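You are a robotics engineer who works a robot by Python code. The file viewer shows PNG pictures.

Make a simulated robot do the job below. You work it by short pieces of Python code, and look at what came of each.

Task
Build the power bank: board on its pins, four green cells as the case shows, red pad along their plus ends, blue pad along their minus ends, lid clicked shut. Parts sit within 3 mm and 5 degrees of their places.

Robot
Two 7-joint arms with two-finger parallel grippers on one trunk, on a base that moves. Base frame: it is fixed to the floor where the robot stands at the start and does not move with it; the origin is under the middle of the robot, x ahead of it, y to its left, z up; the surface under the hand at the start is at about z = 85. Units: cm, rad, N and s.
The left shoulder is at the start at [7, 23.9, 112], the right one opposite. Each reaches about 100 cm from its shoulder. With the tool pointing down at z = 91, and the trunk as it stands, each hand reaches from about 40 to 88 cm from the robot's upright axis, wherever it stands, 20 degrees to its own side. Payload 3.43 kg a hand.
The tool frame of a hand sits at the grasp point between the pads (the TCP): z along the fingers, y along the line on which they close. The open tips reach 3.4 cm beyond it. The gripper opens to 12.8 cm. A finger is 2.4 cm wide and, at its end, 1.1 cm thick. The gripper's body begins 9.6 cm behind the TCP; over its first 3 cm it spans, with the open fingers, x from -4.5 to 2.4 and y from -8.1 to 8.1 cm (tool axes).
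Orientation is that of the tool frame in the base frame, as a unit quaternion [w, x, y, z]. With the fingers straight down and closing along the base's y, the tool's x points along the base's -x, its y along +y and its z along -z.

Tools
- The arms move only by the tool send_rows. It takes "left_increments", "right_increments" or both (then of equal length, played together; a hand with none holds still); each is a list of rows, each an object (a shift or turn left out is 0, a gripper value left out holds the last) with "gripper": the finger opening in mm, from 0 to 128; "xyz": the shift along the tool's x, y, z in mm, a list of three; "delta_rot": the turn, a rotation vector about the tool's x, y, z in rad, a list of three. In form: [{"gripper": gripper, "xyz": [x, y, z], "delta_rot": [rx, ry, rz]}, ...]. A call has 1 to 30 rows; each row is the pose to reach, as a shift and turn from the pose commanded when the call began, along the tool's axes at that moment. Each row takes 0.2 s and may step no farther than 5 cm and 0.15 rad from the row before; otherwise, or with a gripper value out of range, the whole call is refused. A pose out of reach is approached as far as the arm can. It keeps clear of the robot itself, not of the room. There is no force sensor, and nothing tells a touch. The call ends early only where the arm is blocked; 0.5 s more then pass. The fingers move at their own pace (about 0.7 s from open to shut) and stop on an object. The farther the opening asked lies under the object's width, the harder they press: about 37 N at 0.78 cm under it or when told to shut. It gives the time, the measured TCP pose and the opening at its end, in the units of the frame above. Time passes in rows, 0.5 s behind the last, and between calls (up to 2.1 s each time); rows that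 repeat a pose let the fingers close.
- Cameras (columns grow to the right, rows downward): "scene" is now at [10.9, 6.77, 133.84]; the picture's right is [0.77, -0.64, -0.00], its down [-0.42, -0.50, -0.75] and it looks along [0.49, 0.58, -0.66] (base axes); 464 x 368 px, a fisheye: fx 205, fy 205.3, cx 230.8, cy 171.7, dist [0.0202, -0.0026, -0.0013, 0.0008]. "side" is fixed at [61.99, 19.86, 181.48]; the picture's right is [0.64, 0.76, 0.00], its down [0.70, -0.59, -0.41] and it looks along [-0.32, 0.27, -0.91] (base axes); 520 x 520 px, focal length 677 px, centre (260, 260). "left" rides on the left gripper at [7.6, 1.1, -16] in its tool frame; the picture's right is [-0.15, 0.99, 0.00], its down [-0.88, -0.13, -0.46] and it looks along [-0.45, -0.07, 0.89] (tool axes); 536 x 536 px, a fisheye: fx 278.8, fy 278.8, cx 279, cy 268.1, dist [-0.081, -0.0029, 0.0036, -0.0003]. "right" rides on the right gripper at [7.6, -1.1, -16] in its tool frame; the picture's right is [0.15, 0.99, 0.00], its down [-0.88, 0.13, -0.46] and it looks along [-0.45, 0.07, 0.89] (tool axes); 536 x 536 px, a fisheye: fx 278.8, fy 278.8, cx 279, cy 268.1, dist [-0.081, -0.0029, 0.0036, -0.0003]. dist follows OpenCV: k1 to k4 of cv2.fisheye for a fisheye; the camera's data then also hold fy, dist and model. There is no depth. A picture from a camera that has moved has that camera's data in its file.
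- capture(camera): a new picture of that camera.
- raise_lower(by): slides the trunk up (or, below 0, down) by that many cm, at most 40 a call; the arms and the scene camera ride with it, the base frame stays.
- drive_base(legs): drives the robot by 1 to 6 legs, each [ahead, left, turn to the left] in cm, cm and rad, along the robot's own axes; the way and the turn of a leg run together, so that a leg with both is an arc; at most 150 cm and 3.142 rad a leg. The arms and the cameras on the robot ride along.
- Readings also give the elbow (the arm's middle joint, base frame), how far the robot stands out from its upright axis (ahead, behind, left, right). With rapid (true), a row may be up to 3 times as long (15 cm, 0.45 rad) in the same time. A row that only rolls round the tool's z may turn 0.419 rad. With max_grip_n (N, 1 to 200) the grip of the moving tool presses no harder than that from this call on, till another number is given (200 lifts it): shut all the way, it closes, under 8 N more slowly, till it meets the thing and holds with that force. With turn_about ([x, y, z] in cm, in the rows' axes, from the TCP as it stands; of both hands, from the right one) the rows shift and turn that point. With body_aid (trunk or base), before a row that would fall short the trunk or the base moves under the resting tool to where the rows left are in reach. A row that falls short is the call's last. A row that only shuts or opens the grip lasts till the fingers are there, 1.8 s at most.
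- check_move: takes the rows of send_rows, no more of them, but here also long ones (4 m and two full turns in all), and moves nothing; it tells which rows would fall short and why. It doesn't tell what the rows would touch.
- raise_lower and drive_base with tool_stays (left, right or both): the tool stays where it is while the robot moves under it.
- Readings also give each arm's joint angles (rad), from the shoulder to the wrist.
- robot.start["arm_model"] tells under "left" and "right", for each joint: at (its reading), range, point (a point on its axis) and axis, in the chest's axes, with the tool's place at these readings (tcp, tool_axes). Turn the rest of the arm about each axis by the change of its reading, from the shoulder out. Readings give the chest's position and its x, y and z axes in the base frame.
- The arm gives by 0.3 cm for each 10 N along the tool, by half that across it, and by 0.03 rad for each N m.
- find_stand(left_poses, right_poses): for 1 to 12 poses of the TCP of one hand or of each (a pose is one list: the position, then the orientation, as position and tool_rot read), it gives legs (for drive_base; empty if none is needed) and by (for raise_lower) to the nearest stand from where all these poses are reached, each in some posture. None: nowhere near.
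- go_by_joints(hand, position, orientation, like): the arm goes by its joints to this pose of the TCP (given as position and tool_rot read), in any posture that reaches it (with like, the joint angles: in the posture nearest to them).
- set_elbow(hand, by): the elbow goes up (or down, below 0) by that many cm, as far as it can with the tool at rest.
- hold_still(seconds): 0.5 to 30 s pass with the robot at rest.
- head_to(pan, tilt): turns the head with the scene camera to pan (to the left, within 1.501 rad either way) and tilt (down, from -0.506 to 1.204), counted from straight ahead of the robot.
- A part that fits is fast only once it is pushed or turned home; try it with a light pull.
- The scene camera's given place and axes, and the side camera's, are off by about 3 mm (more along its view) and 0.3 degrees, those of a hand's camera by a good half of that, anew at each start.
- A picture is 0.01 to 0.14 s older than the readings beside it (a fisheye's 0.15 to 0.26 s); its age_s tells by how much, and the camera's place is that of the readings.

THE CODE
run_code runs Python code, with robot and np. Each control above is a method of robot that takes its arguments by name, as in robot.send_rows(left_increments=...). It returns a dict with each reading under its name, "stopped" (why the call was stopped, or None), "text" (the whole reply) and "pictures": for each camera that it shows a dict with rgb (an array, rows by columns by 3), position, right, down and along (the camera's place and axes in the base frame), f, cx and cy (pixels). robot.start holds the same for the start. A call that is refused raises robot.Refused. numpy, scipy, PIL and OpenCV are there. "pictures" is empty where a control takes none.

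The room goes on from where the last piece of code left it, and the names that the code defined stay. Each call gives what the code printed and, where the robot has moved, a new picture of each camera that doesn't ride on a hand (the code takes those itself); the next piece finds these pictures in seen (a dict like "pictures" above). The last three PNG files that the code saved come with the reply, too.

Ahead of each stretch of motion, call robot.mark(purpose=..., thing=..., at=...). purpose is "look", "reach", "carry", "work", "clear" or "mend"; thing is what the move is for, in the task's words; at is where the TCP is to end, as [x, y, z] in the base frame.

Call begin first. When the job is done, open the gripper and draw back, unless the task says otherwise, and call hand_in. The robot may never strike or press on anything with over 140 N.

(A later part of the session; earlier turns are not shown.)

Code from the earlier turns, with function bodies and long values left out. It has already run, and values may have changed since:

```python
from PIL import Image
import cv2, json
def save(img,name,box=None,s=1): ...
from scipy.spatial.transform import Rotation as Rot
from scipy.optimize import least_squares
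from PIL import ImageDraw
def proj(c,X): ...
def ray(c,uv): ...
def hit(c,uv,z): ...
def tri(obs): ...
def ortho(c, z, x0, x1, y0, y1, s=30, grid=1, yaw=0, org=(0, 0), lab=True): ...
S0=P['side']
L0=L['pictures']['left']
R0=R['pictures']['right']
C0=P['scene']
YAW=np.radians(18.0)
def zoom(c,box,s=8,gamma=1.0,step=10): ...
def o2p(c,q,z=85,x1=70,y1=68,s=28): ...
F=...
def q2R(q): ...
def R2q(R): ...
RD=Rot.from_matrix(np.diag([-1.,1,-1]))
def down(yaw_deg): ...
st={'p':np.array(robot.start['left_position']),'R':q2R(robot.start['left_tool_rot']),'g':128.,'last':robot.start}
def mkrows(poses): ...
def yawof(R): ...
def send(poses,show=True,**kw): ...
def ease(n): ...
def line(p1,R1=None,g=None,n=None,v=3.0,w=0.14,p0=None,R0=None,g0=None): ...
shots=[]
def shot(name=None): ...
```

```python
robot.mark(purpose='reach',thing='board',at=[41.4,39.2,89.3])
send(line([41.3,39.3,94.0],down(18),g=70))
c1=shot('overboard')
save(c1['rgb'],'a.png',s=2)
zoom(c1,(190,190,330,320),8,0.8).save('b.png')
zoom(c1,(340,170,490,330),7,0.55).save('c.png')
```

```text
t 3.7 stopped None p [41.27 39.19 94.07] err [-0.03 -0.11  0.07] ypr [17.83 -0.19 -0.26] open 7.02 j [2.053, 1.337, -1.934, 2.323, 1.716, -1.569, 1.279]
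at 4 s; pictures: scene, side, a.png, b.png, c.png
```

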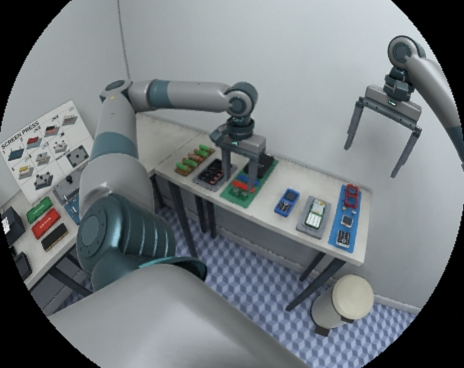

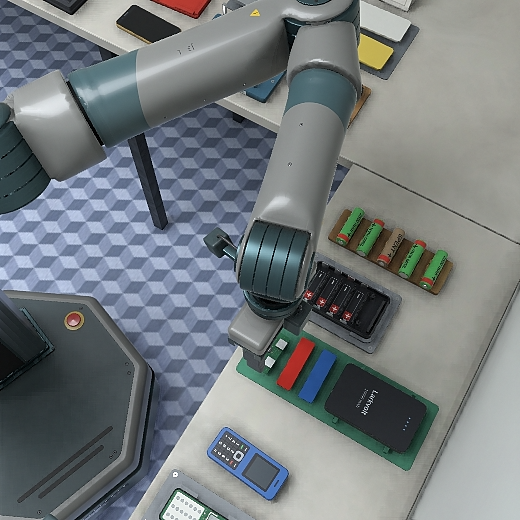

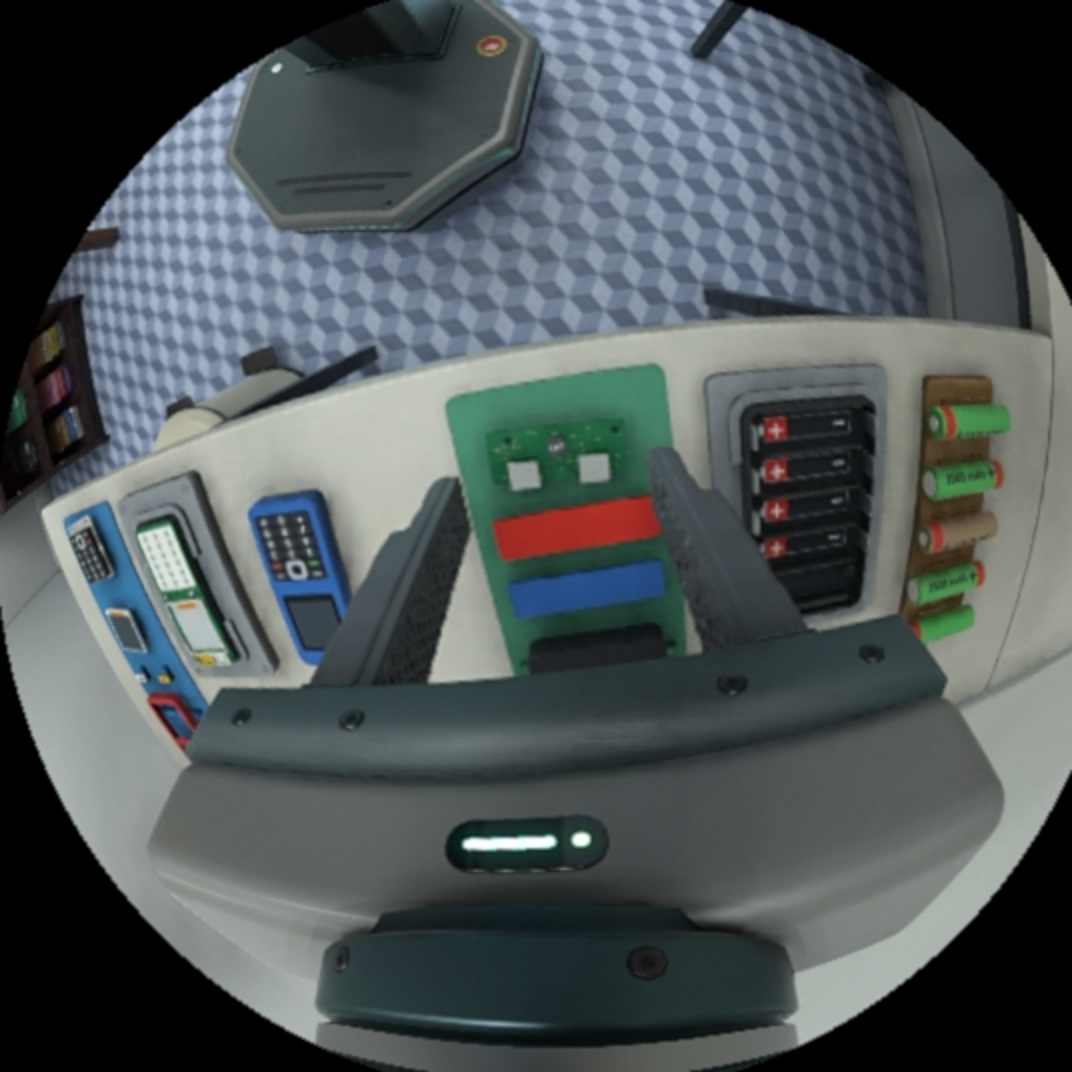

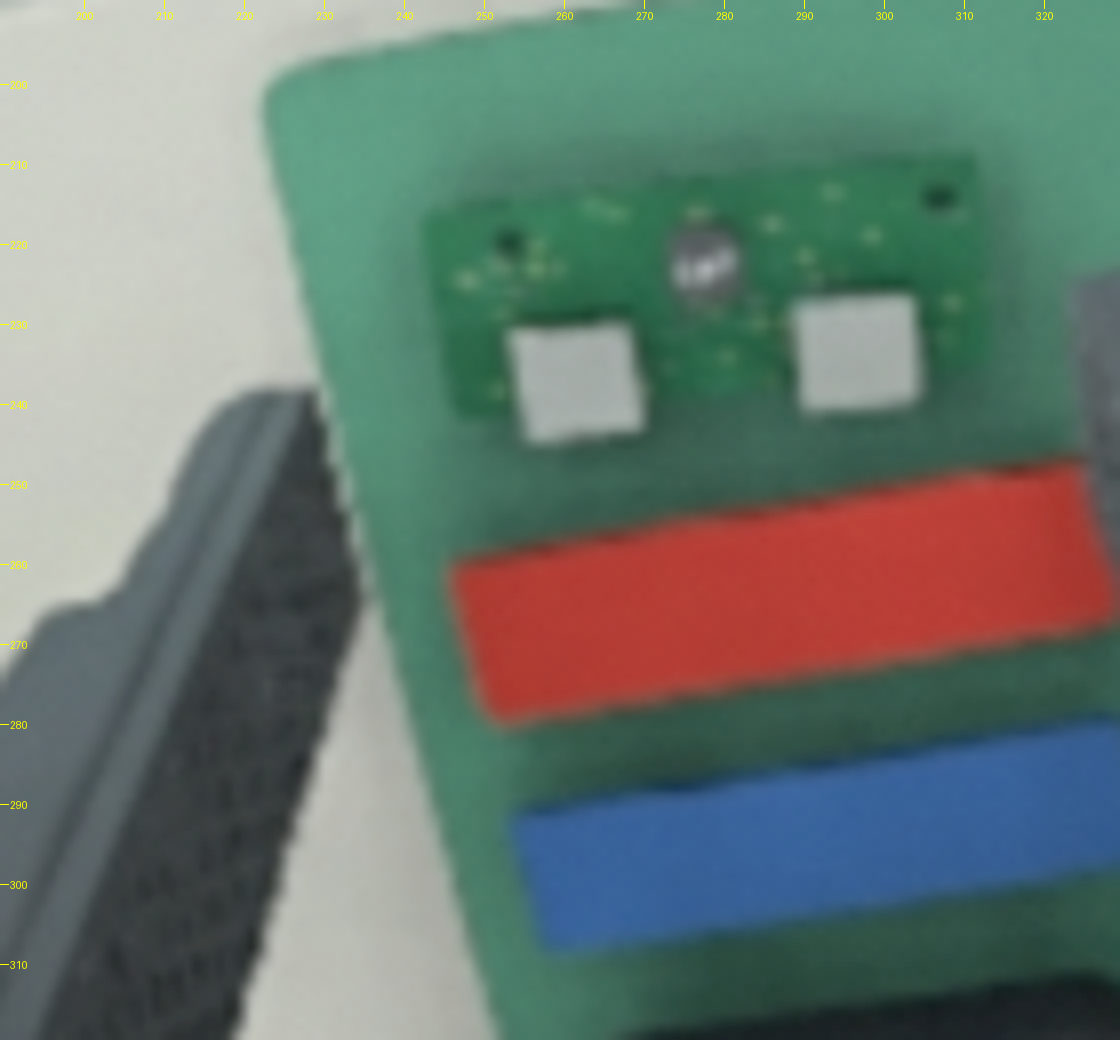

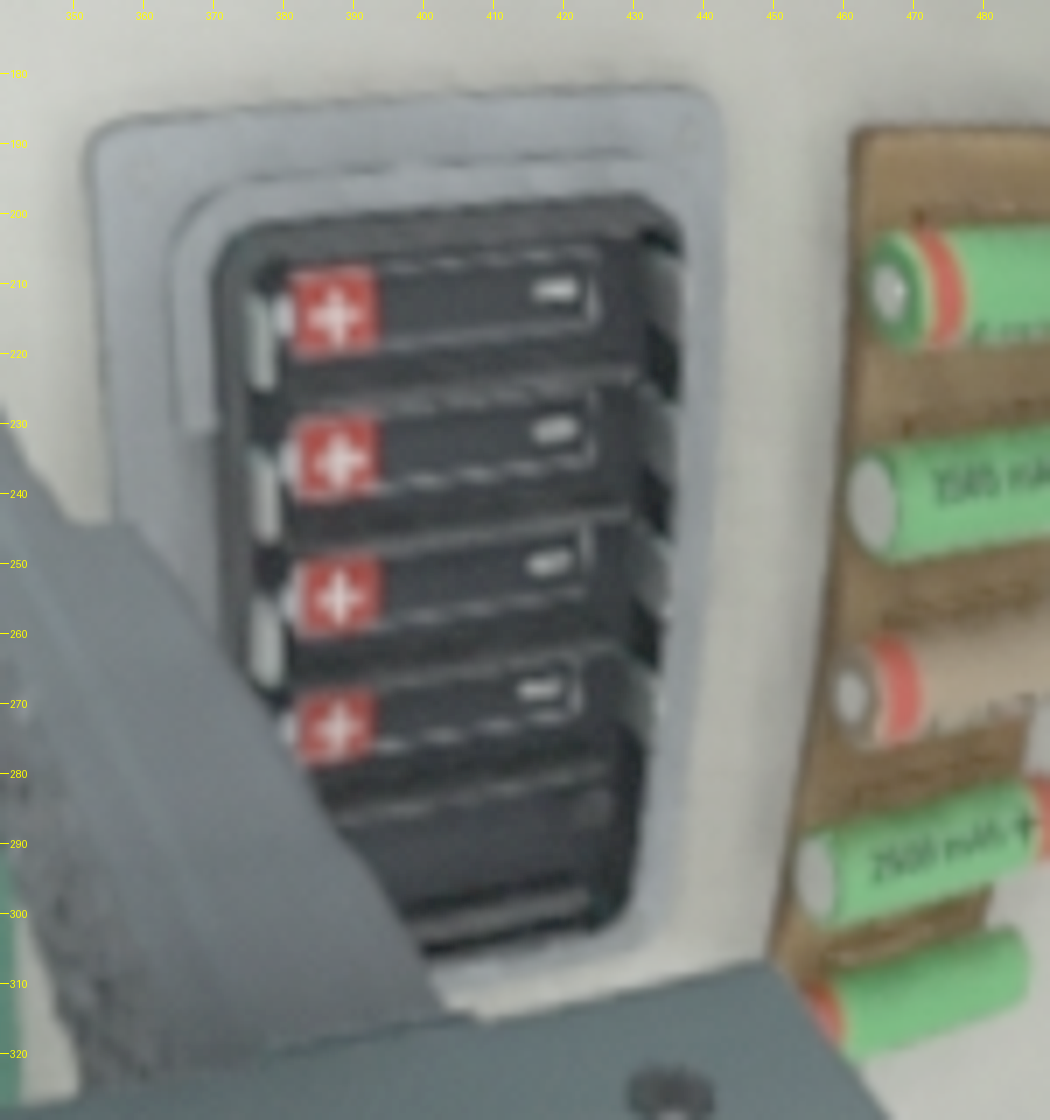

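```python
def W(u,v,z=0): return np.array([np.cos(YAW)*u-np.sin(YAW)*v,np.sin(YAW)*u+np.cos(YAW)*v,z])
def B(X): X=np.asarray(X); return np.array([np.cos(YAW)*X[0]+np.sin(YAW)*X[1],-np.sin(YAW)*X[0]+np.cos(YAW)*X[1],X[2]])
def ob(c,z,u0,u1,v0,v1,s=40,grid=1,gamma=1.0):
    im=ortho(c,z,u0,u1,v0,v1,s=s,grid=grid,yaw=YAW)
    if gamma!=1: im=Image.fromarray(((np.asarray(im)/255.)**gamma*255).astype(np.uint8))
    return im
print(B(c1['tp']))
for c in (L0,c1):
    print(c['tR'].inv().apply(c['position']-c['tp']), c['tR'].inv().apply(c['along']),c['tR'].inv().apply(c['right']))
ob(c1,86,46,66,18,46,s=42,gamma=.7).save('a.png')
ob(L0,86,46,66,18,46,s=42,gamma=.7).save('b.png')
ob(S0,86,46,66,18,46,s=42,gamma=.7).save('c.png')
```

```text
[51.36047844 24.51877352 94.07      ]
[  7.43330484   0.99834758 -15.81242174] [-0.45335905 -0.06532047  0.8889261 ] [-0.14559888  0.98929944 -0.001561  ]
[  7.53868538   0.98296206 -15.86986163] [-0.45032545 -0.06643047  0.89041813] [-1.46759948e-01  9.89185569e-01 -4.32845386e-04]
at 4 s; pictures: a.png, b.png, c.png
```

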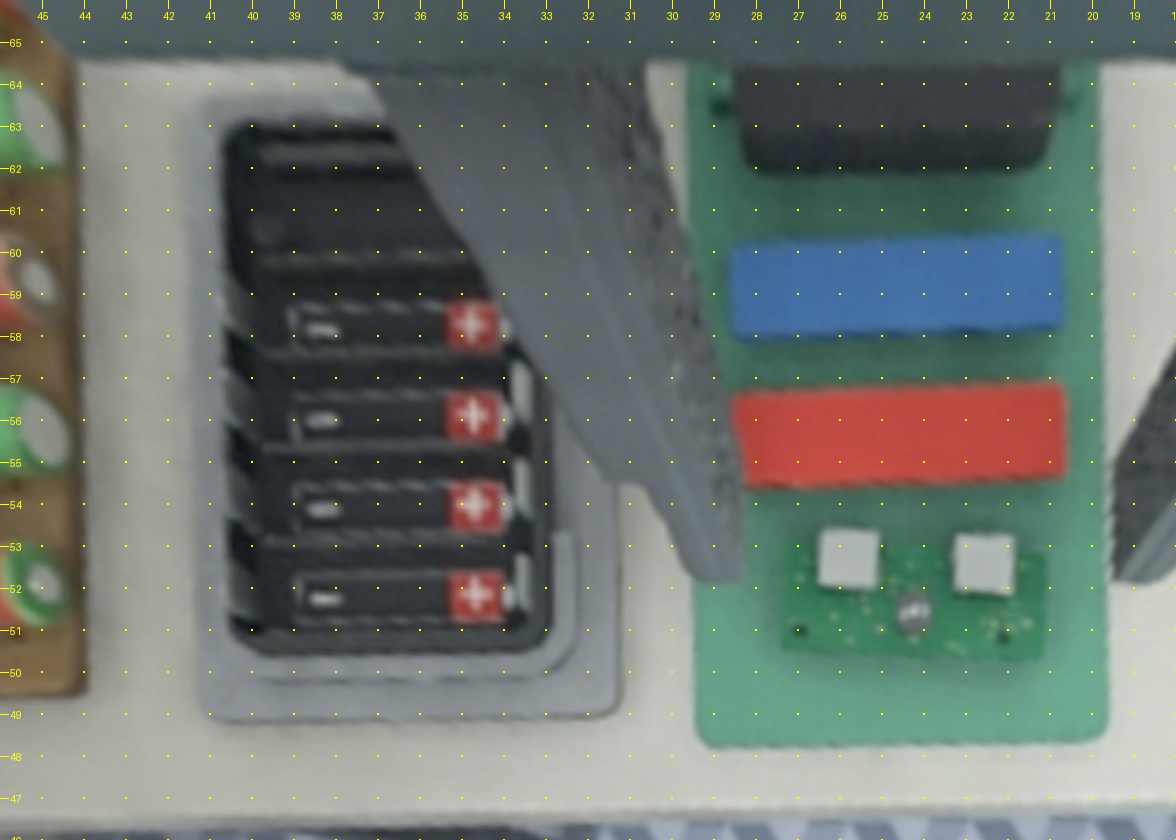

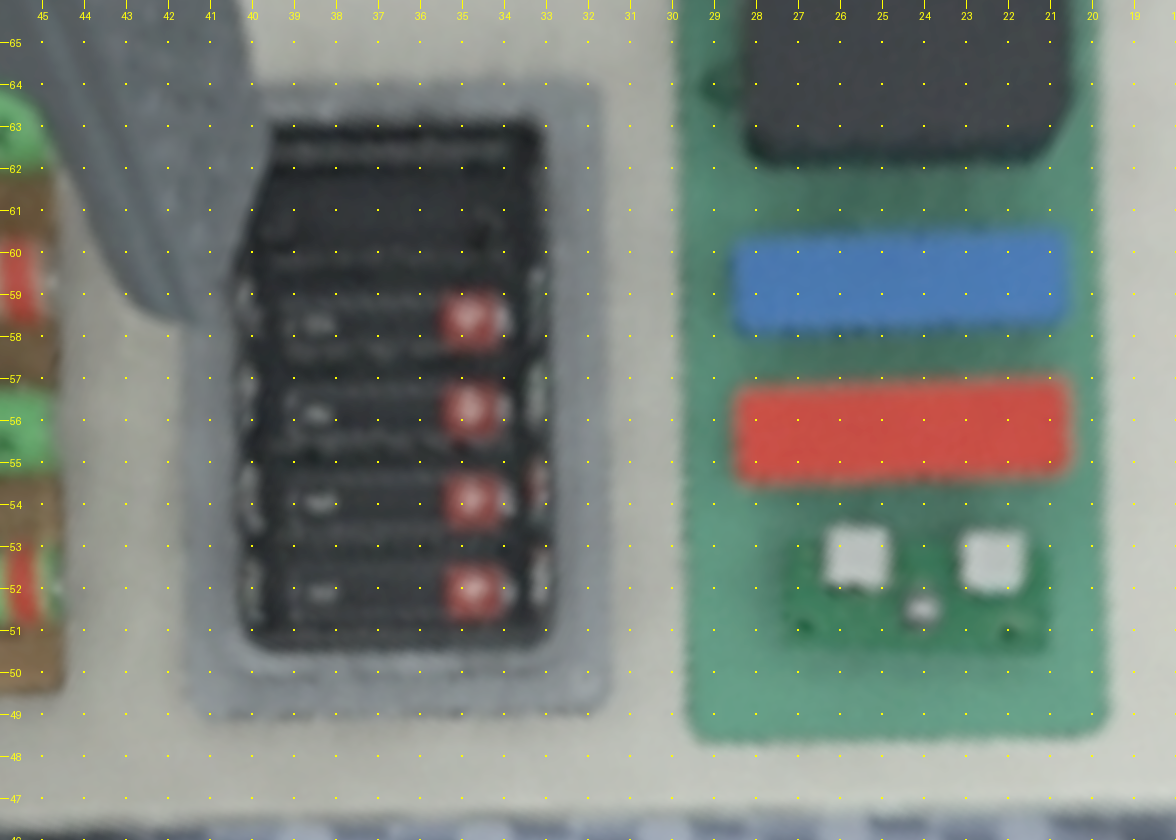

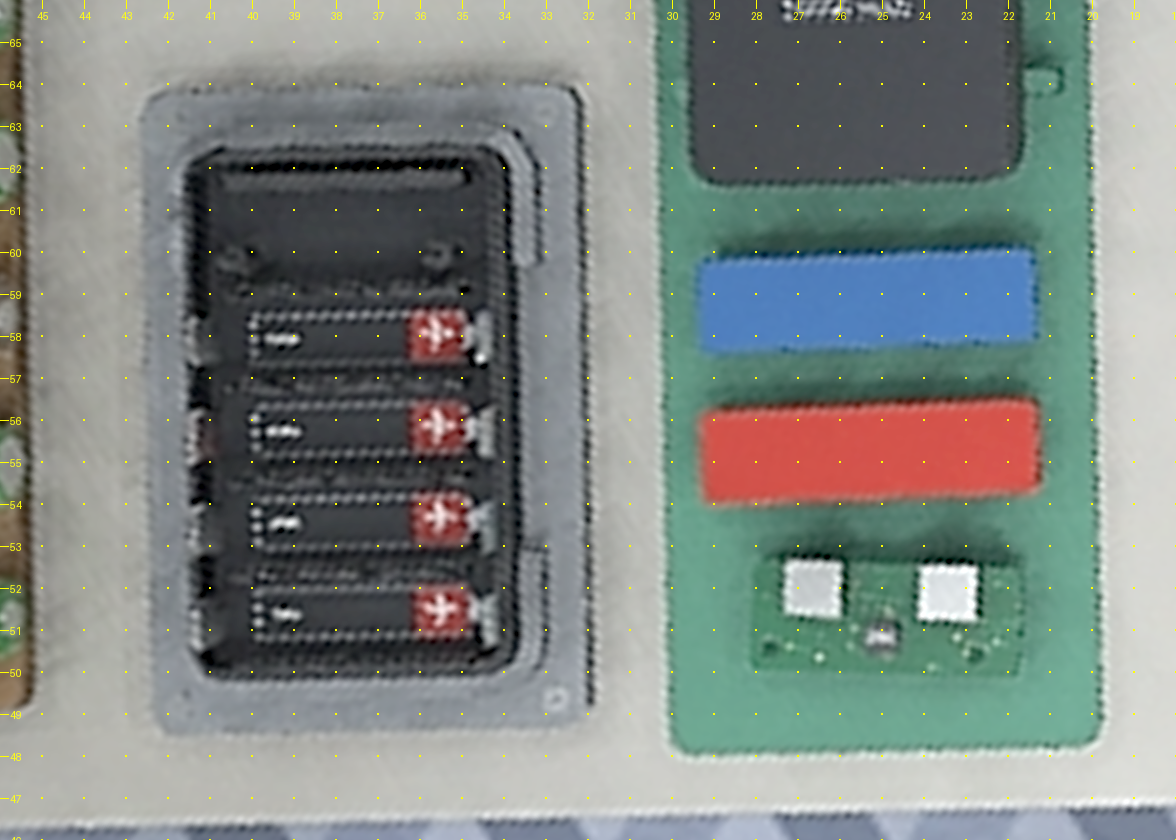

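```python
r=robot.capture(camera='left'); print(r.keys())
print({k:v for k,v in r.items() if k!='pictures'})
print(r['pictures']['left']['position'],c1['position'],r['pictures']['left']['along'],c1['along'])
def toolpt(c,x): return c['tp']+c['tR'].apply(x)
def zoomo(c,box,pts=(),lines=(),s=8,gamma=1.0):
    im=zoom(c,box,s,gamma); d=ImageDraw.Draw(im)
    f=lambda X:tuple((proj(c,X)-np.array(box[:2])+.5)*s)
    for X in pts:
        q=f(X); d.ellipse([q[0]-2,q[1]-2,q[0]+2,q[1]+2],fill=(255,0,255))
    for l in lines:
        col=(0,255,255)
        if isinstance(l,tuple): l,col=l
        l=np.asarray(l)
        ll=np.concatenate([np.linspace(l[i],l[i+1],8) for i in range(len(l)-1)])
        d.line([f(X) for X in ll],fill=col)
    return im
def fingerlines(c,op):
    out=[]
    for sg in (1,-1):
        y=sg*op/2
        out.append([toolpt(c,x) for x in [(1.2,y,-2),(1.2,y,3.4),(-1.2,y,3.4),(-1.2,y,-2)]])
        out.append([toolpt(c,x) for x in [(1.2,y,3.4),(1.2,y+sg*1.1,3.4),(1.2,y+sg*1.1,1)]])
    return out
zoomo(c1,(180,210,380,340),lines=fingerlines(c1,7.02),s=6,gamma=.7).save('a.png')
zoomo(L0,(150,205,420,330),lines=fingerlines(L0,12.79),s=5,gamma=.7).save('b.png')
S0['tp']=L0['tp'];S0['tR']=L0['tR']
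zoomo(S0,(200,150,370,290),lines=fingerlines(S0,12.79),s=7,gamma=.7).save('c.png')
```

```text
dict_keys(['stopped', 'text', 'taken', 'pictures'])
{'stopped': None, 'text': 'taken', 'taken': ''}
[ 33.72  37.87 109.91] [ 33.72  37.87 109.91] [ 0.4531  0.0717 -0.8886] [ 0.4531  0.0717 -0.8886]
at 4 s; pictures: a.png, b.png, c.png
```

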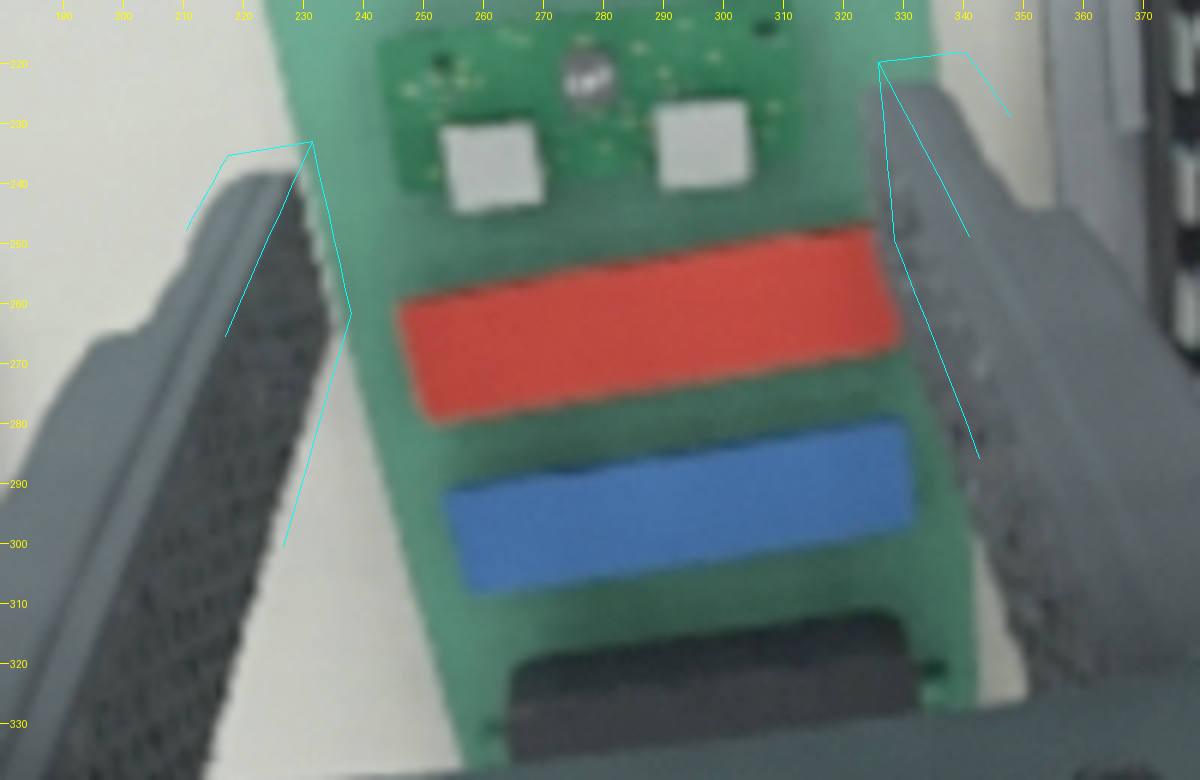

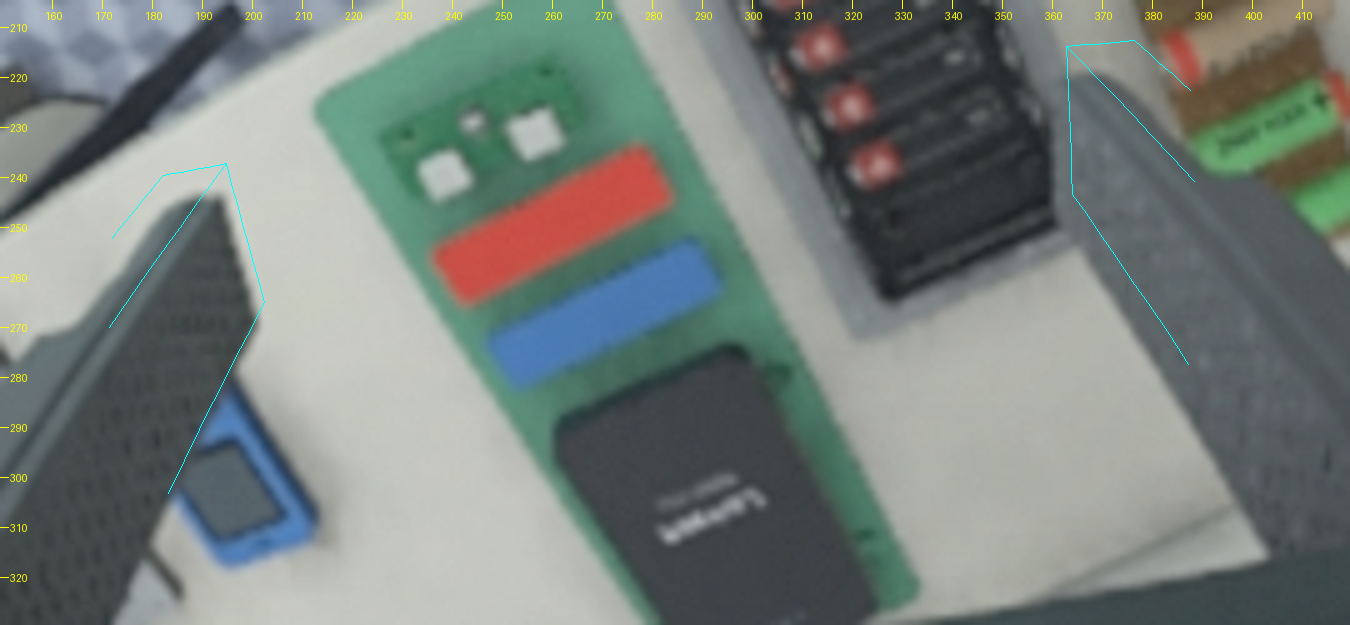

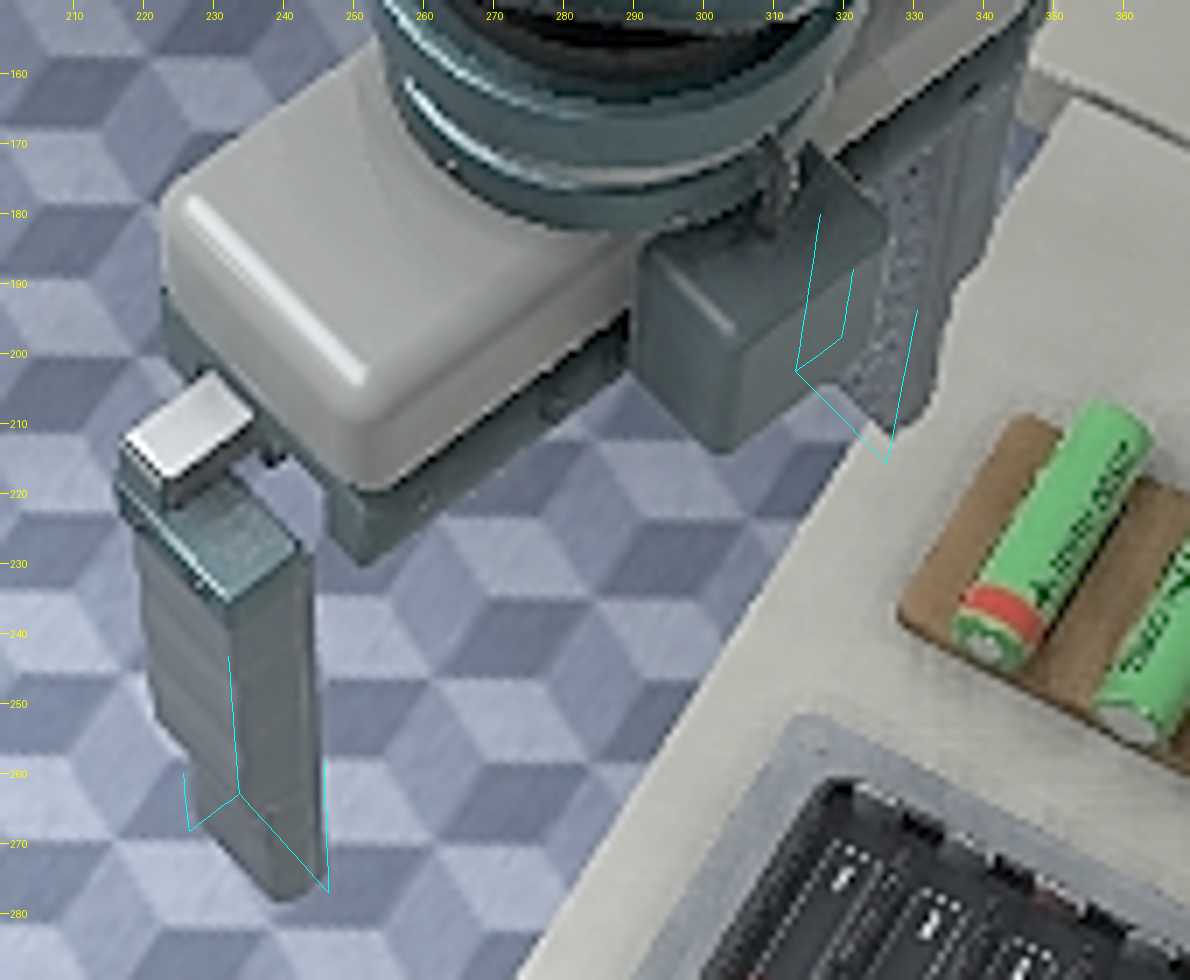

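```python
def avgcap(cam,n=8):
    ims=[robot.capture(camera=cam)['pictures'][cam] for i in range(n)]
    c=dict(ims[-1]); A=np.array([i['rgb'] for i in ims],float); c['sd']=A.std(0).mean(); c['f32']=A.mean(0); c['rgb']=np.round(c['f32']).astype(np.uint8); return c
a=avgcap('left',10); print(a['sd'])
c1['rgb']=a['rgb']; c1['f32']=a['f32']
def sharp(c,sig=1.0,it=15):
    im=np.asarray(c.get('f32',c['rgb']),np.float32)+2; e=im.copy()
    for i in range(it):
        e=e*cv2.GaussianBlur(im/np.maximum(cv2.GaussianBlur(e,(0,0),sig),1e-3),(0,0),sig)
    d=dict(c); d['rgb']=np.clip(e-2,0,255).astype(np.uint8); return d
c1s=sharp(c1)
def cat(ims,vert=False):
    if vert:
        o=Image.new('RGB',(max(i.width for i in ims),sum(i.height for i in ims))); y=0
        for i in ims: o.paste(i,(0,y)); y+=i.height
    else:
        o=Image.new('RGB',(sum(i.width for i in ims),max(i.height for i in ims))); x=0
        for i in ims: o.paste(i,(x,0)); x+=i.width
    return o
cat([zoom(c1s,(200,225,250,285),12,.7,5),zoom(c1s,(310,212,360,272),12,.9,5)]).save('a.png')
L0s=sharp(L0,1.0,6)
cat([zoom(L0s,(165,230,215,290),12,.7,5),zoom(L0s,(345,205,395,265),12,.8,5)]).save('b.png')
zoom(c1s,(345,180,450,315),9,0.5).save('c.png')
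```

```text
4.280261804706818
at 4 s; pictures: a.png, b.png, c.png
```

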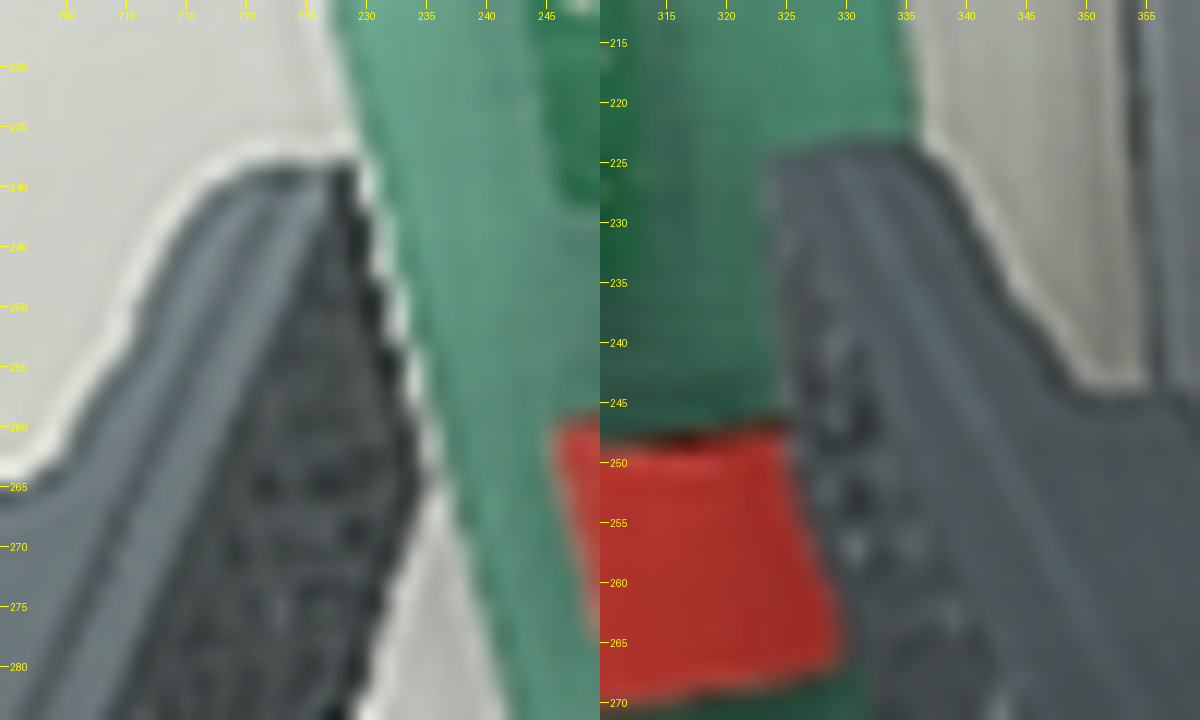

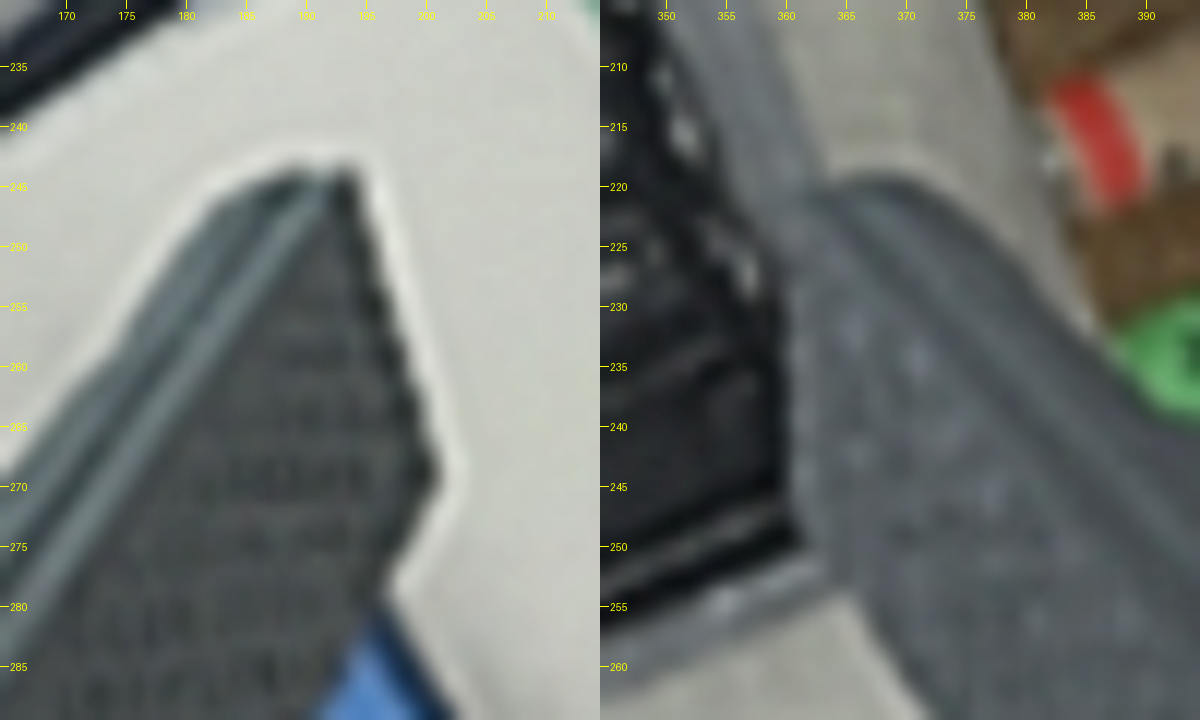

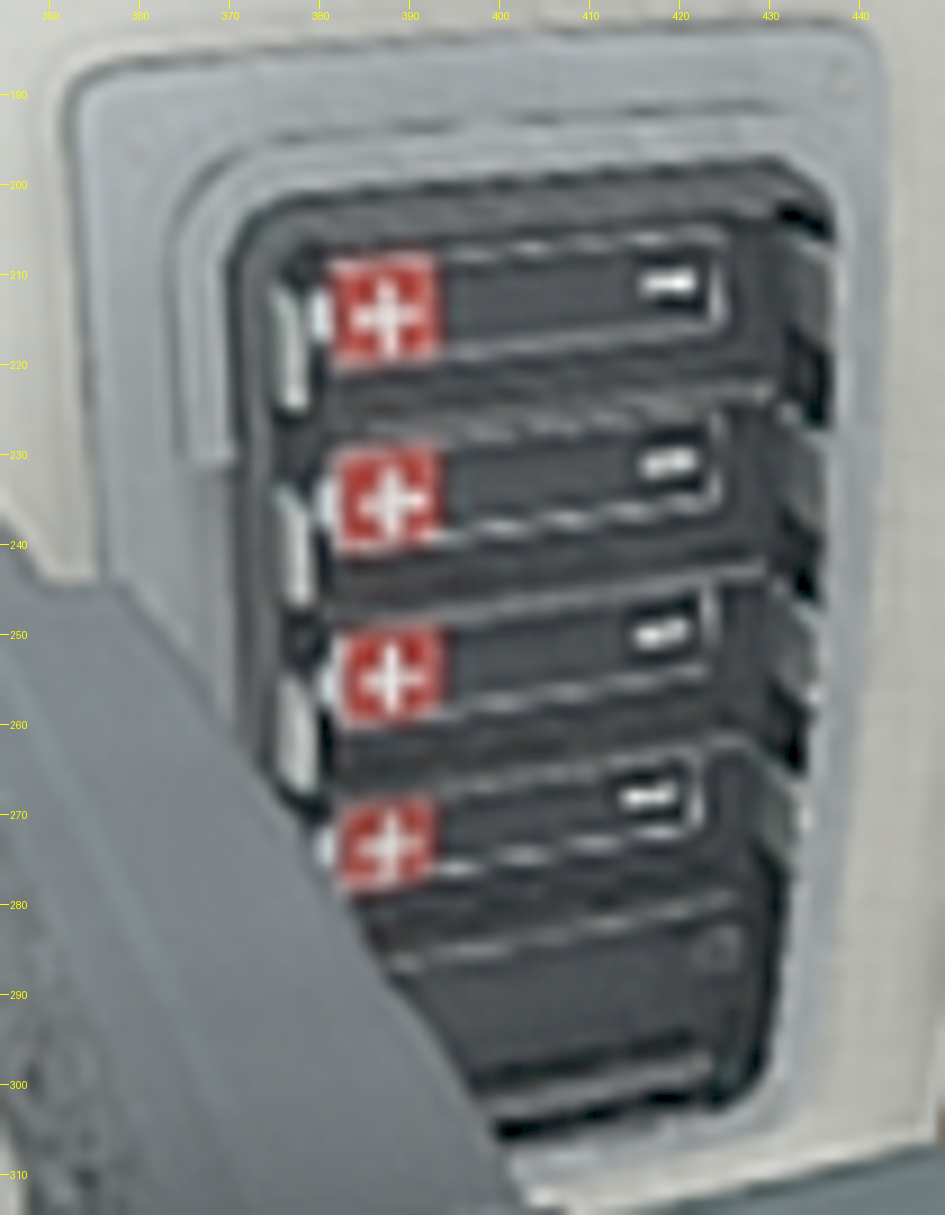

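```python
a=avgcap('right',10); R0b=a; print(a['position'],R0['position'])
S1=avgcap('side',10); C1=avgcap('scene',10)
views={'S0':(S0,'side'),'L0':(L0,'left'),'R0':(R0b,'right'),'c1':(c1,'left'),'C0':(C0,'scene')}
DEL={k:np.zeros(6) for k in ('side','left','right','scene')}; SH={}
def Rc(c): 
    M=np.array([c['right'],c['down'],c['along']]).T; return Rot.from_matrix(M)
def corr(c,d):
    R=Rc(c); o=dict(c); o['position']=np.asarray(c['position'])+R.apply(d[:3]); M=(R*Rot.from_rotvec(d[3:])).as_matrix()
    o['right'],o['down'],o['along']=M[:,0],M[:,1],M[:,2]; return o
def V(n): c,k=views[n]; return corr(c,DEL[k]+SH.get(n,0))
def patch(c,X,hu,hv,s=40):
    us=np.arange(-int(hu*s),int(hu*s)+1)/s; vs=np.arange(-int(hv*s),int(hv*s)+1)/s
    U,Vv=np.meshgrid(us,vs,indexing='ij')
    Pp=X+U[...,None]*W(1,0)+Vv[...,None]*W(0,1)
    uv=proj(c,Pp).astype(np.float32)
    return cv2.remap(np.asarray(c.get('f32',c['rgb']),np.float32),uv[...,0],uv[...,1],cv2.INTER_CUBIC)
def match(cref,c,X,hu,hv,m=0.5,s=40,X2=None):
    X2=X if X2 is None else X2
    A=cv2.GaussianBlur(patch(cref,X,hu,hv,s),(0,0),2); Bp=cv2.GaussianBlur(patch(c,X2,hu+m,hv+m,s),(0,0),2)
    r=cv2.matchTemplate(Bp,A,cv2.TM_CCOEFF_NORMED); i,j=np.unravel_index(r.argmax(),r.shape)
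    if i in (0,r.shape[0]-1) or j in (0,r.shape[1]-1): return None,0
    di=.5*(r[i-1,j]-r[i+1,j])/(r[i-1,j]-2*r[i,j]+r[i+1,j]); dj=.5*(r[i,j-1]-r[i,j+1])/(r[i,j-1]-2*r[i,j]+r[i,j+1])
    off=W((i+di-(r.shape[0]-1)/2)/s,(j+dj-(r.shape[1]-1)/2)/s)
    return proj(c,X2+off),r[i,j]
# features: name: (ref view, bench uvz, half sizes, views)
def px2b(q,z=86,u1=66,v1=46,s=42): return W(u1-q[1]/s,v1-q[0]/s,z)
FE={}
def addf(name,ref,X,h,vs): FE[name]={'ref':ref,'uv':proj(V(ref),X),'X':np.array(X,float),'h':h,'vs':vs,'obs':{}}
allv=['S0','L0','R0','c1']
addf('usbL','c1',px2b((849,559)),(.85,.9),allv); addf('usbR','c1',px2b((984,563)),(.85,.9),allv)
addf('ind','c1',px2b((913,611)),(.4,.5),allv)
addf('holeL','c1',px2b((799,631)),(.35,.35),['S0','L0','c1']); addf('holeR','c1',px2b((1003,637)),(.35,.35),['S0','L0','c1'])
for i,q in enumerate([(476,595),(475,505),(474,415),(472,325)]): addf('p%d'%i,'c1',px2b(q),(.7,.55),['S0','L0','c1'])
for i,q in enumerate([(326,599),(324,509),(323,420),(322,330)]): addf('m%d'%i,'c1',px2b(q),(.35,.6),allv)
addf('redR','c1',px2b((1064,429)),(1.4,.6),allv); addf('blueR','c1',px2b((1062,283)),(1.4,.6),allv); addf('blueL','c1',px2b((733,290)),(1.4,.6),allv)
addf('matNL','c1',px2b((705,737)),(.8,.8),allv); addf('matNR','c1',px2b((1098,730)),(.8,.8),allv)
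addf('logo','L0',hit(L0,o2p(L0,(666,335)),87.5),(1.3,2.3),['S0','L0','R0'])
addf('matFL','L0',hit(L0,o2p(L0,(460,200)),85.6),(.7,.7),['S0','L0','R0'])
addf('dpad','c1',hit(c1,(148.5,285),87),(1.2,1.2),['S0','R0','c1'])
DEL['side'][:3]=Rc(S0).inv().apply(-W(-0.4,0.75)); DEL['right'][:3]=Rc(R0).inv().apply(-W(-0.5,0.0))
def domatch(m=0.6,names=None):
    for n,f in FE.items():
        if f.get('manual') or (names and n not in names): continue
        f['obs']={f['ref']:f['uv']}; X=hit(V(f['ref']),f['uv'],f['X'][2]); sc={}
        for v in f['vs']:
            if v==f['ref']: continue
            uv,q=match(V(f['ref']),V(v),X,*f['h'],m=m); sc[v]=round(float(q),2)
            if q>0.6: f['obs'][v]=uv
        f['sc']=sc
domatch(0.8)
for n,f in FE.items():
    print(n,f['sc'],{v:(B(hit(views[v][0],uv,86))[:2]).round(2).tolist() for v,uv in f['obs'].items()})
```

```text
[ 51.74   9.46 127.58] [ 51.71   9.48 127.57]
usbL {'S0': 0.94, 'L0': 0.98, 'R0': 0.0} {'c1': [52.69, 25.79], 'S0': [51.95, 26.65], 'L0': [52.74, 25.58]}
usbR {'S0': 0.95, 'L0': 0.97, 'R0': 0.72} {'c1': [52.6, 22.57], 'S0': [51.88, 23.45], 'L0': [52.64, 22.37], 'R0': [51.75, 23.15]}
ind {'S0': 0.89, 'L0': 0.95, 'R0': 0.63} {'c1': [51.45, 24.26], 'S0': [50.84, 25.08], 'L0': [51.52, 24.04], 'R0': [51.68, 24.88]}
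holeL {'S0': 0.92, 'L0': 0.87} {'c1': [50.98, 26.98], 'S0': [50.56, 27.68], 'L0': [51.11, 26.86]}
holeR {'S0': 0.84, 'L0': 0.92} {'c1': [50.83, 22.12], 'S0': [50.4, 22.73], 'L0': [50.92, 22.01]}
p0 {'S0': 0.92, 'L0': 0.95} {'c1': [51.83, 34.67], 'S0': [51.5, 35.5], 'L0': [51.95, 34.73]}
p1 {'S0': 0.92, 'L0': 0.94} {'c1': [53.98, 34.69], 'S0': [53.72, 35.53], 'L0': [54.11, 34.75]}
p2 {'S0': 0.92, 'L0': 0.94} {'c1': [56.12, 34.71], 'S0': [55.9, 35.58], 'L0': [56.28, 34.8]}
p3 {'S0': 0.89, 'L0': 0.95} {'c1': [58.26, 34.76], 'S0': [58.07, 35.62], 'L0': [58.4, 34.84]}
m0 {'S0': 0.94, 'L0': 0.91, 'R0': 0.0} {'c1': [51.74, 38.24], 'S0': [51.38, 39.14], 'L0': [51.88, 38.3]}
m1 {'S0': 0.9, 'L0': 0.97, 'R0': 0.56} {'c1': [53.88, 38.29], 'S0': [53.57, 39.19], 'L0': [54.03, 38.35]}
m2 {'S0': 0.87, 'L0': 0.91, 'R0': 0.94} {'c1': [56.0, 38.31], 'S0': [55.74, 39.25], 'L0': [56.13, 38.48], 'R0': [55.49, 38.7]}
m3 {'S0': 0.92, 'L0': 0.91, 'R0': 0.92} {'c1': [58.14, 38.33], 'S0': [57.93, 39.27], 'L0': [58.29, 38.44], 'R0': [57.73, 38.88]}
redR {'S0': 0.94, 'L0': 0.98, 'R0': 0.9} {'c1': [55.79, 20.67], 'S0': [55.4, 21.31], 'L0': [55.9, 20.58], 'R0': [55.21, 20.87]}
blueR {'S0': 0.87, 'L0': 0.97, 'R0': 0.81} {'c1': [59.26, 20.71], 'S0': [58.82, 21.33], 'L0': [59.37, 20.61], 'R0': [58.65, 20.9]}
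blueL {'S0': 0.91, 'L0': 0.97, 'R0': 0.84} {'c1': [59.1, 28.55], 'S0': [58.69, 29.33], 'L0': [59.24, 28.43], 'R0': [58.53, 28.69]}
matNL {'S0': 0.99, 'L0': 0.99, 'R0': 0.98} {'c1': [48.45, 29.21], 'S0': [48.32, 29.82], 'L0': [48.59, 29.44], 'R0': [48.02, 29.0]}
matNR {'S0': 0.97, 'L0': 0.99, 'R0': 0.99} {'c1': [48.62, 19.86], 'S0': [48.53, 19.99], 'L0': [48.76, 19.85], 'R0': [48.24, 19.2]}
logo {'S0': 0.77, 'R0': 0.92} {'L0': [68.2, 24.38], 'S0': [66.97, 25.94], 'R0': [67.18, 26.22]}
matFL {'S0': 0.94, 'R0': 0.96} {'L0': [74.9, 29.75], 'S0': [75.35, 30.28], 'R0': [74.23, 29.69]}
dpad {'S0': 0.88, 'R0': 0.98} {'c1': [55.91, 9.05], 'S0': [55.29, 9.97], 'R0': [55.1, 9.73]}
at 4 s; pictures: none, as the robot has not moved
```

```python
def mount():
    ts=[c['tR'].inv().apply(c['position']-c['tp']) for c in shots]; Rs=Rot.concatenate([c['tR'].inv()*Rc(c) for c in shots])
    return np.mean(ts,0),Rs.mean()
MT,MR=mount(); print(MT,MR.as_matrix().T.round(4))
MT=np.array([7.55,1.05,-15.85])
def toolcam(d):
    M=MR.as_matrix(); c=dict(L0); c['position']=MT; c['right'],c['down'],c['along']=M[:,0],M[:,1],M[:,2]; return corr(c,d)
FING=[(7.02,-1,1,(229.0,237.6)),(7.02,-1,-1,(235.2,265.0)),(7.02,1,1,(323.2,224.2)),(12.79,-1,1,(194.0,243.0)),(12.79,-1,-1,(201.3,269.3)),(12.79,1,1,(360.2,221.5)),(12.79,1,-1,(361,249))]
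FP=np.array([1.15,3.4,0.0])
def BA(verbose=True,fing=True,shp=0.03,shr=0.001):
    global FP
    names=[n for n,f in FE.items() if len(f['obs'])>=2]; cams=list(DEL); sv=[n for n,(c,k) in views.items() if k=='left']
    def unpack(x):
        D={k:x[6*i:6*i+6] for i,k in enumerate(cams)}; o=6*len(cams)
        S={n:x[o+6*i:o+6*i+6] for i,n in enumerate(sv)}; o+=6*len(sv)
        fp=x[o:o+3]; o+=3
        return D,S,fp,x[o:].reshape(-1,3)
    byv={v:[(i,FE[n]['obs'][v]) for i,n in enumerate(names) if v in FE[n]['obs']] for v in views}
    def res(x):
        D,S,fp,X=unpack(x); r=[]
        for v,l in byv.items():
            if not l: continue
            c=corr(views[v][0],D[views[v][1]]+S.get(v,0))
            r.append(((proj(c,X[[i for i,_ in l]])-np.array([u for _,u in l]))/0.25).ravel())
        if fing:
            tc=toolcam(D['left'])
            for op,sy,sx,uv in FING: r.append((proj(tc,[sx*fp[0],sy*(op/2+fp[2]),fp[1]])-uv)/0.6)
        n1=sum(len(a) for a in r)
        r.append((fp-[1.15,3.4,0])/[.1,.05,.03])
        for k in cams: r.append(D[k]/(np.array([.18,.18,.25,.0032,.0032,.0032]) if k in('left','right') else np.array([.3,.3,.6,.0052,.0052,.0052])))
        for n in sv: r.append(S[n]/np.array([shp]*3+[shr]*3))
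        return np.concatenate(r)
    x0=np.concatenate([DEL[k] for k in cams]+[SH.get(n,np.zeros(6)) for n in sv]+[FP]+[FE[n]['X'] for n in names])
    s=least_squares(res,x0,loss='soft_l1',f_scale=2.0,x_scale='jac')
    D,S,fp,X=unpack(s.x); DEL.update(D); SH.update(S); FP=fp
    cov=np.linalg.pinv(s.jac.T@s.jac); sd=np.sqrt(np.diag(cov)); Ds,Ss,fs,Xs=unpack(sd)
    for n,x in zip(names,X): FE[n]['X']=x
    if verbose:
        for k in cams: print(k,D[k].round(4),Ds[k].round(4))
        for n in sv: print(n,S[n].round(4))
        print('fp',fp.round(3))
        for n,x,e in zip(names,X,Xs): print(n,B(x).round(2),e.round(2),{v:(proj(V(v),x)-uv).round(1).tolist() for v,uv in FE[n]['obs'].items()})
        tc=toolcam(D['left']); print([(proj(tc,[sx*fp[0],sy*(op/2+fp[2]),fp[1]])-uv).round(1).tolist() for op,sy,sx,uv in FING])
for n in ('usbR','ind'): FE[n]['obs'].pop('R0',None)
BA(False); domatch(0.3); BA()
```

```text
[  7.48599511   0.99065482 -15.84114169] [[-0.1462  0.9893 -0.001 ]
 [-0.88   -0.1305 -0.4566]
 [-0.4518 -0.0659  0.8897]]
side [ 0.0307  0.2756  0.3412 -0.003  -0.0009  0.0033] [0.2486 0.2762 0.274  0.0028 0.0025 0.0024]
left [ 0.117  -0.1891 -0.2457  0.0044  0.0008 -0.0013] [0.0508 0.0636 0.1157 0.0027 0.0021 0.002 ]
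right [ 0.2016  0.1329  0.3353 -0.0023 -0.002  -0.0007] [0.1415 0.1334 0.176  0.0028 0.0027 0.0021]
scene [-0. -0. -0. -0. -0.  0.] [0.3    0.3    0.6    0.0052 0.0052 0.0052]
L0 [-0.0121 -0.0185 -0.0173  0.0007 -0.0004  0.0001]
c1 [ 0.0007  0.0164  0.0118 -0.0004  0.0001  0.0002]
fp [1.159 3.392 0.017]
usbL [52.22 25.98 86.46] [0.07 0.05 0.16] {'c1': [0.1, -0.0], 'S0': [0.0, 0.0], 'L0': [-0.1, 0.0]}
usbR [52.14 22.8  86.39] [0.07 0.05 0.16] {'c1': [-0.0, -0.1], 'S0': [0.0, 0.3], 'L0': [-0.0, -0.0], 'R0': [0.4, 0.0]}
ind [51.05 24.45 86.29] [0.07 0.05 0.16] {'c1': [-0.1, -0.1], 'S0': [-0.2, -0.0], 'L0': [0.1, -0.1], 'R0': [0.1, 0.9]}
holeL [50.73 27.17 85.85] [0.07 0.05 0.17] {'c1': [-0.1, 0.2], 'S0': [-0.1, -0.0], 'L0': [0.1, -0.2]}
holeR [50.57 22.27 85.85] [0.07 0.05 0.17] {'c1': [-0.0, -0.1], 'S0': [0.1, -0.0], 'L0': [0.0, 0.0]}
p0 [51.66 35.06 85.57] [0.07 0.06 0.16] {'c1': [0.0, 0.0], 'S0': [-0.0, 0.0], 'L0': [0.0, -0.0]}
p1 [53.86 35.09 85.54] [0.07 0.06 0.16] {'c1': [-0.0, 0.0], 'S0': [-0.1, -0.0], 'L0': [0.1, 0.0]}
p2 [56.06 35.13 85.53] [0.08 0.06 0.16] {'c1': [0.1, -0.0], 'S0': [-0.0, 0.1], 'L0': [-0.0, 0.0]}
p3 [58.22 35.16 85.55] [0.08 0.06 0.16] {'c1': [0.0, -0.1], 'S0': [-0.0, 0.0], 'L0': [0.0, 0.2]}
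m0 [51.56 38.67 85.62] [0.07 0.07 0.17] {'c1': [-0.1, 0.1], 'S0': [0.0, -0.1], 'L0': [-0.0, -0.2]}
m1 [53.74 38.72 85.61] [0.07 0.07 0.16] {'c1': [-0.1, 0.1], 'S0': [0.0, -0.1], 'L0': [0.0, -0.1]}
m2 [55.91 38.82 85.54] [0.08 0.07 0.16] {'c1': [0.1, -0.1], 'S0': [0.1, -0.1], 'L0': [-0.2, 0.2], 'R0': [-0.2, 0.0]}
m3 [58.09 38.81 85.59] [0.08 0.07 0.16] {'c1': [0.1, 0.1], 'S0': [0.0, -0.1], 'L0': [0.0, 0.2], 'R0': [-0.5, -0.3]}
redR [55.56 20.82 85.86] [0.08 0.05 0.16] {'c1': [0.1, -0.0], 'S0': [0.1, 0.1], 'L0': [-0.1, 0.0], 'R0': [0.0, -0.1]}
blueR [59.02 20.87 85.9 ] [0.08 0.05 0.16] {'c1': [-0.1, -0.2], 'S0': [0.5, -0.0], 'L0': [-0.2, 0.0], 'R0': [0.2, 0.0]}
blueL [58.88 28.76 85.87] [0.08 0.05 0.16] {'c1': [-0.1, -0.0], 'S0': [0.1, 0.2], 'L0': [0.0, -0.2], 'R0': [0.6, -0.1]}
matNL [48.36 29.59 84.96] [0.07 0.05 0.17] {'c1': [0.2, 0.2], 'S0': [-0.1, -0.1], 'L0': [-0.2, -0.1], 'R0': [-0.2, -0.0]}
matNR [48.54 19.75 84.9 ] [0.07 0.05 0.16] {'c1': [-0.0, 0.1], 'S0': [0.1, -0.0], 'L0': [-0.0, -0.2], 'R0': [-0.1, -0.1]}
logo [67.04 25.04 87.18] [0.1  0.06 0.17] {'L0': [0.1, 0.1], 'S0': [-0.1, -0.1], 'R0': [-0.2, 0.0]}
matFL [75.54 30.02 84.74] [0.12 0.09 0.19] {'L0': [0.4, 0.1], 'S0': [-0.2, 0.1]}
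dpad [55.44  9.48 86.41] [0.09 0.07 0.16] {'c1': [0.1, 0.1], 'S0': [-0.1, -0.1], 'R0': [-0.1, 0.0]}
[[0.2, 0.0], [0.3, -0.0], [-0.2, 0.4], [0.1, 0.4], [0.1, 0.4], [-0.0, -1.1], [0.2, -0.5]]
at 4 s; pictures: none, as the robot has not moved
```

```python
YAW=np.radians(19.0)
for n in FE: print(n,B(FE[n]['X']).round(2))
def Vs(n,sig=1.0,it=12): return sharp(V(n),sig,it)
for n in ('S0','c1','L0','R0'): print(n,B(V(n)['position']).round(1))
box=(48.5,65,30,42)
def obg(c,z,box,s=55,gamma=.5,grid=1): return ob(c,z,*box,s=s,gamma=gamma,grid=grid)
cat([obg(V('S0'),85.56,box),obg(Vs('c1'),85.56,box)]).save('a.png')
cat([obg(Vs('L0',1,5),85.56,box),obg(Vs('R0',.8,8),85.56,box)]).save('b.png')
```

```text
usbL [52.66 25.06 86.46]
usbR [52.53 21.89 86.39]
ind [51.47 23.56 86.29]
holeL [51.19 26.28 85.85]
holeR [50.95 21.38 85.85]
p0 [52.27 34.15 85.57]
p1 [54.47 34.14 85.54]
p2 [56.66 34.15 85.53]
p3 [58.82 34.14 85.55]
m0 [52.23 37.77 85.62]
m1 [54.41 37.78 85.61]
m2 [56.58 37.83 85.54]
m3 [58.76 37.79 85.59]
redR [55.92 19.85 85.86]
blueR [59.37 19.84 85.9 ]
blueL [59.37 27.73 85.87]
matNL [48.86 28.74 84.96]
matNR [48.88 18.9  84.9 ]
logo [67.47 23.87 87.18]
matFL [76.05 28.69 84.74]
dpad [55.6   8.51 86.41]
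S0 [ 65.2  -1.5 181.1]
c1 [ 44.  25. 110.]
L0 [ 41.8  34.7 126.9]
R0 [ 52.3  -7.8 127.3]
at 4 s; pictures: a.png, b.png
```

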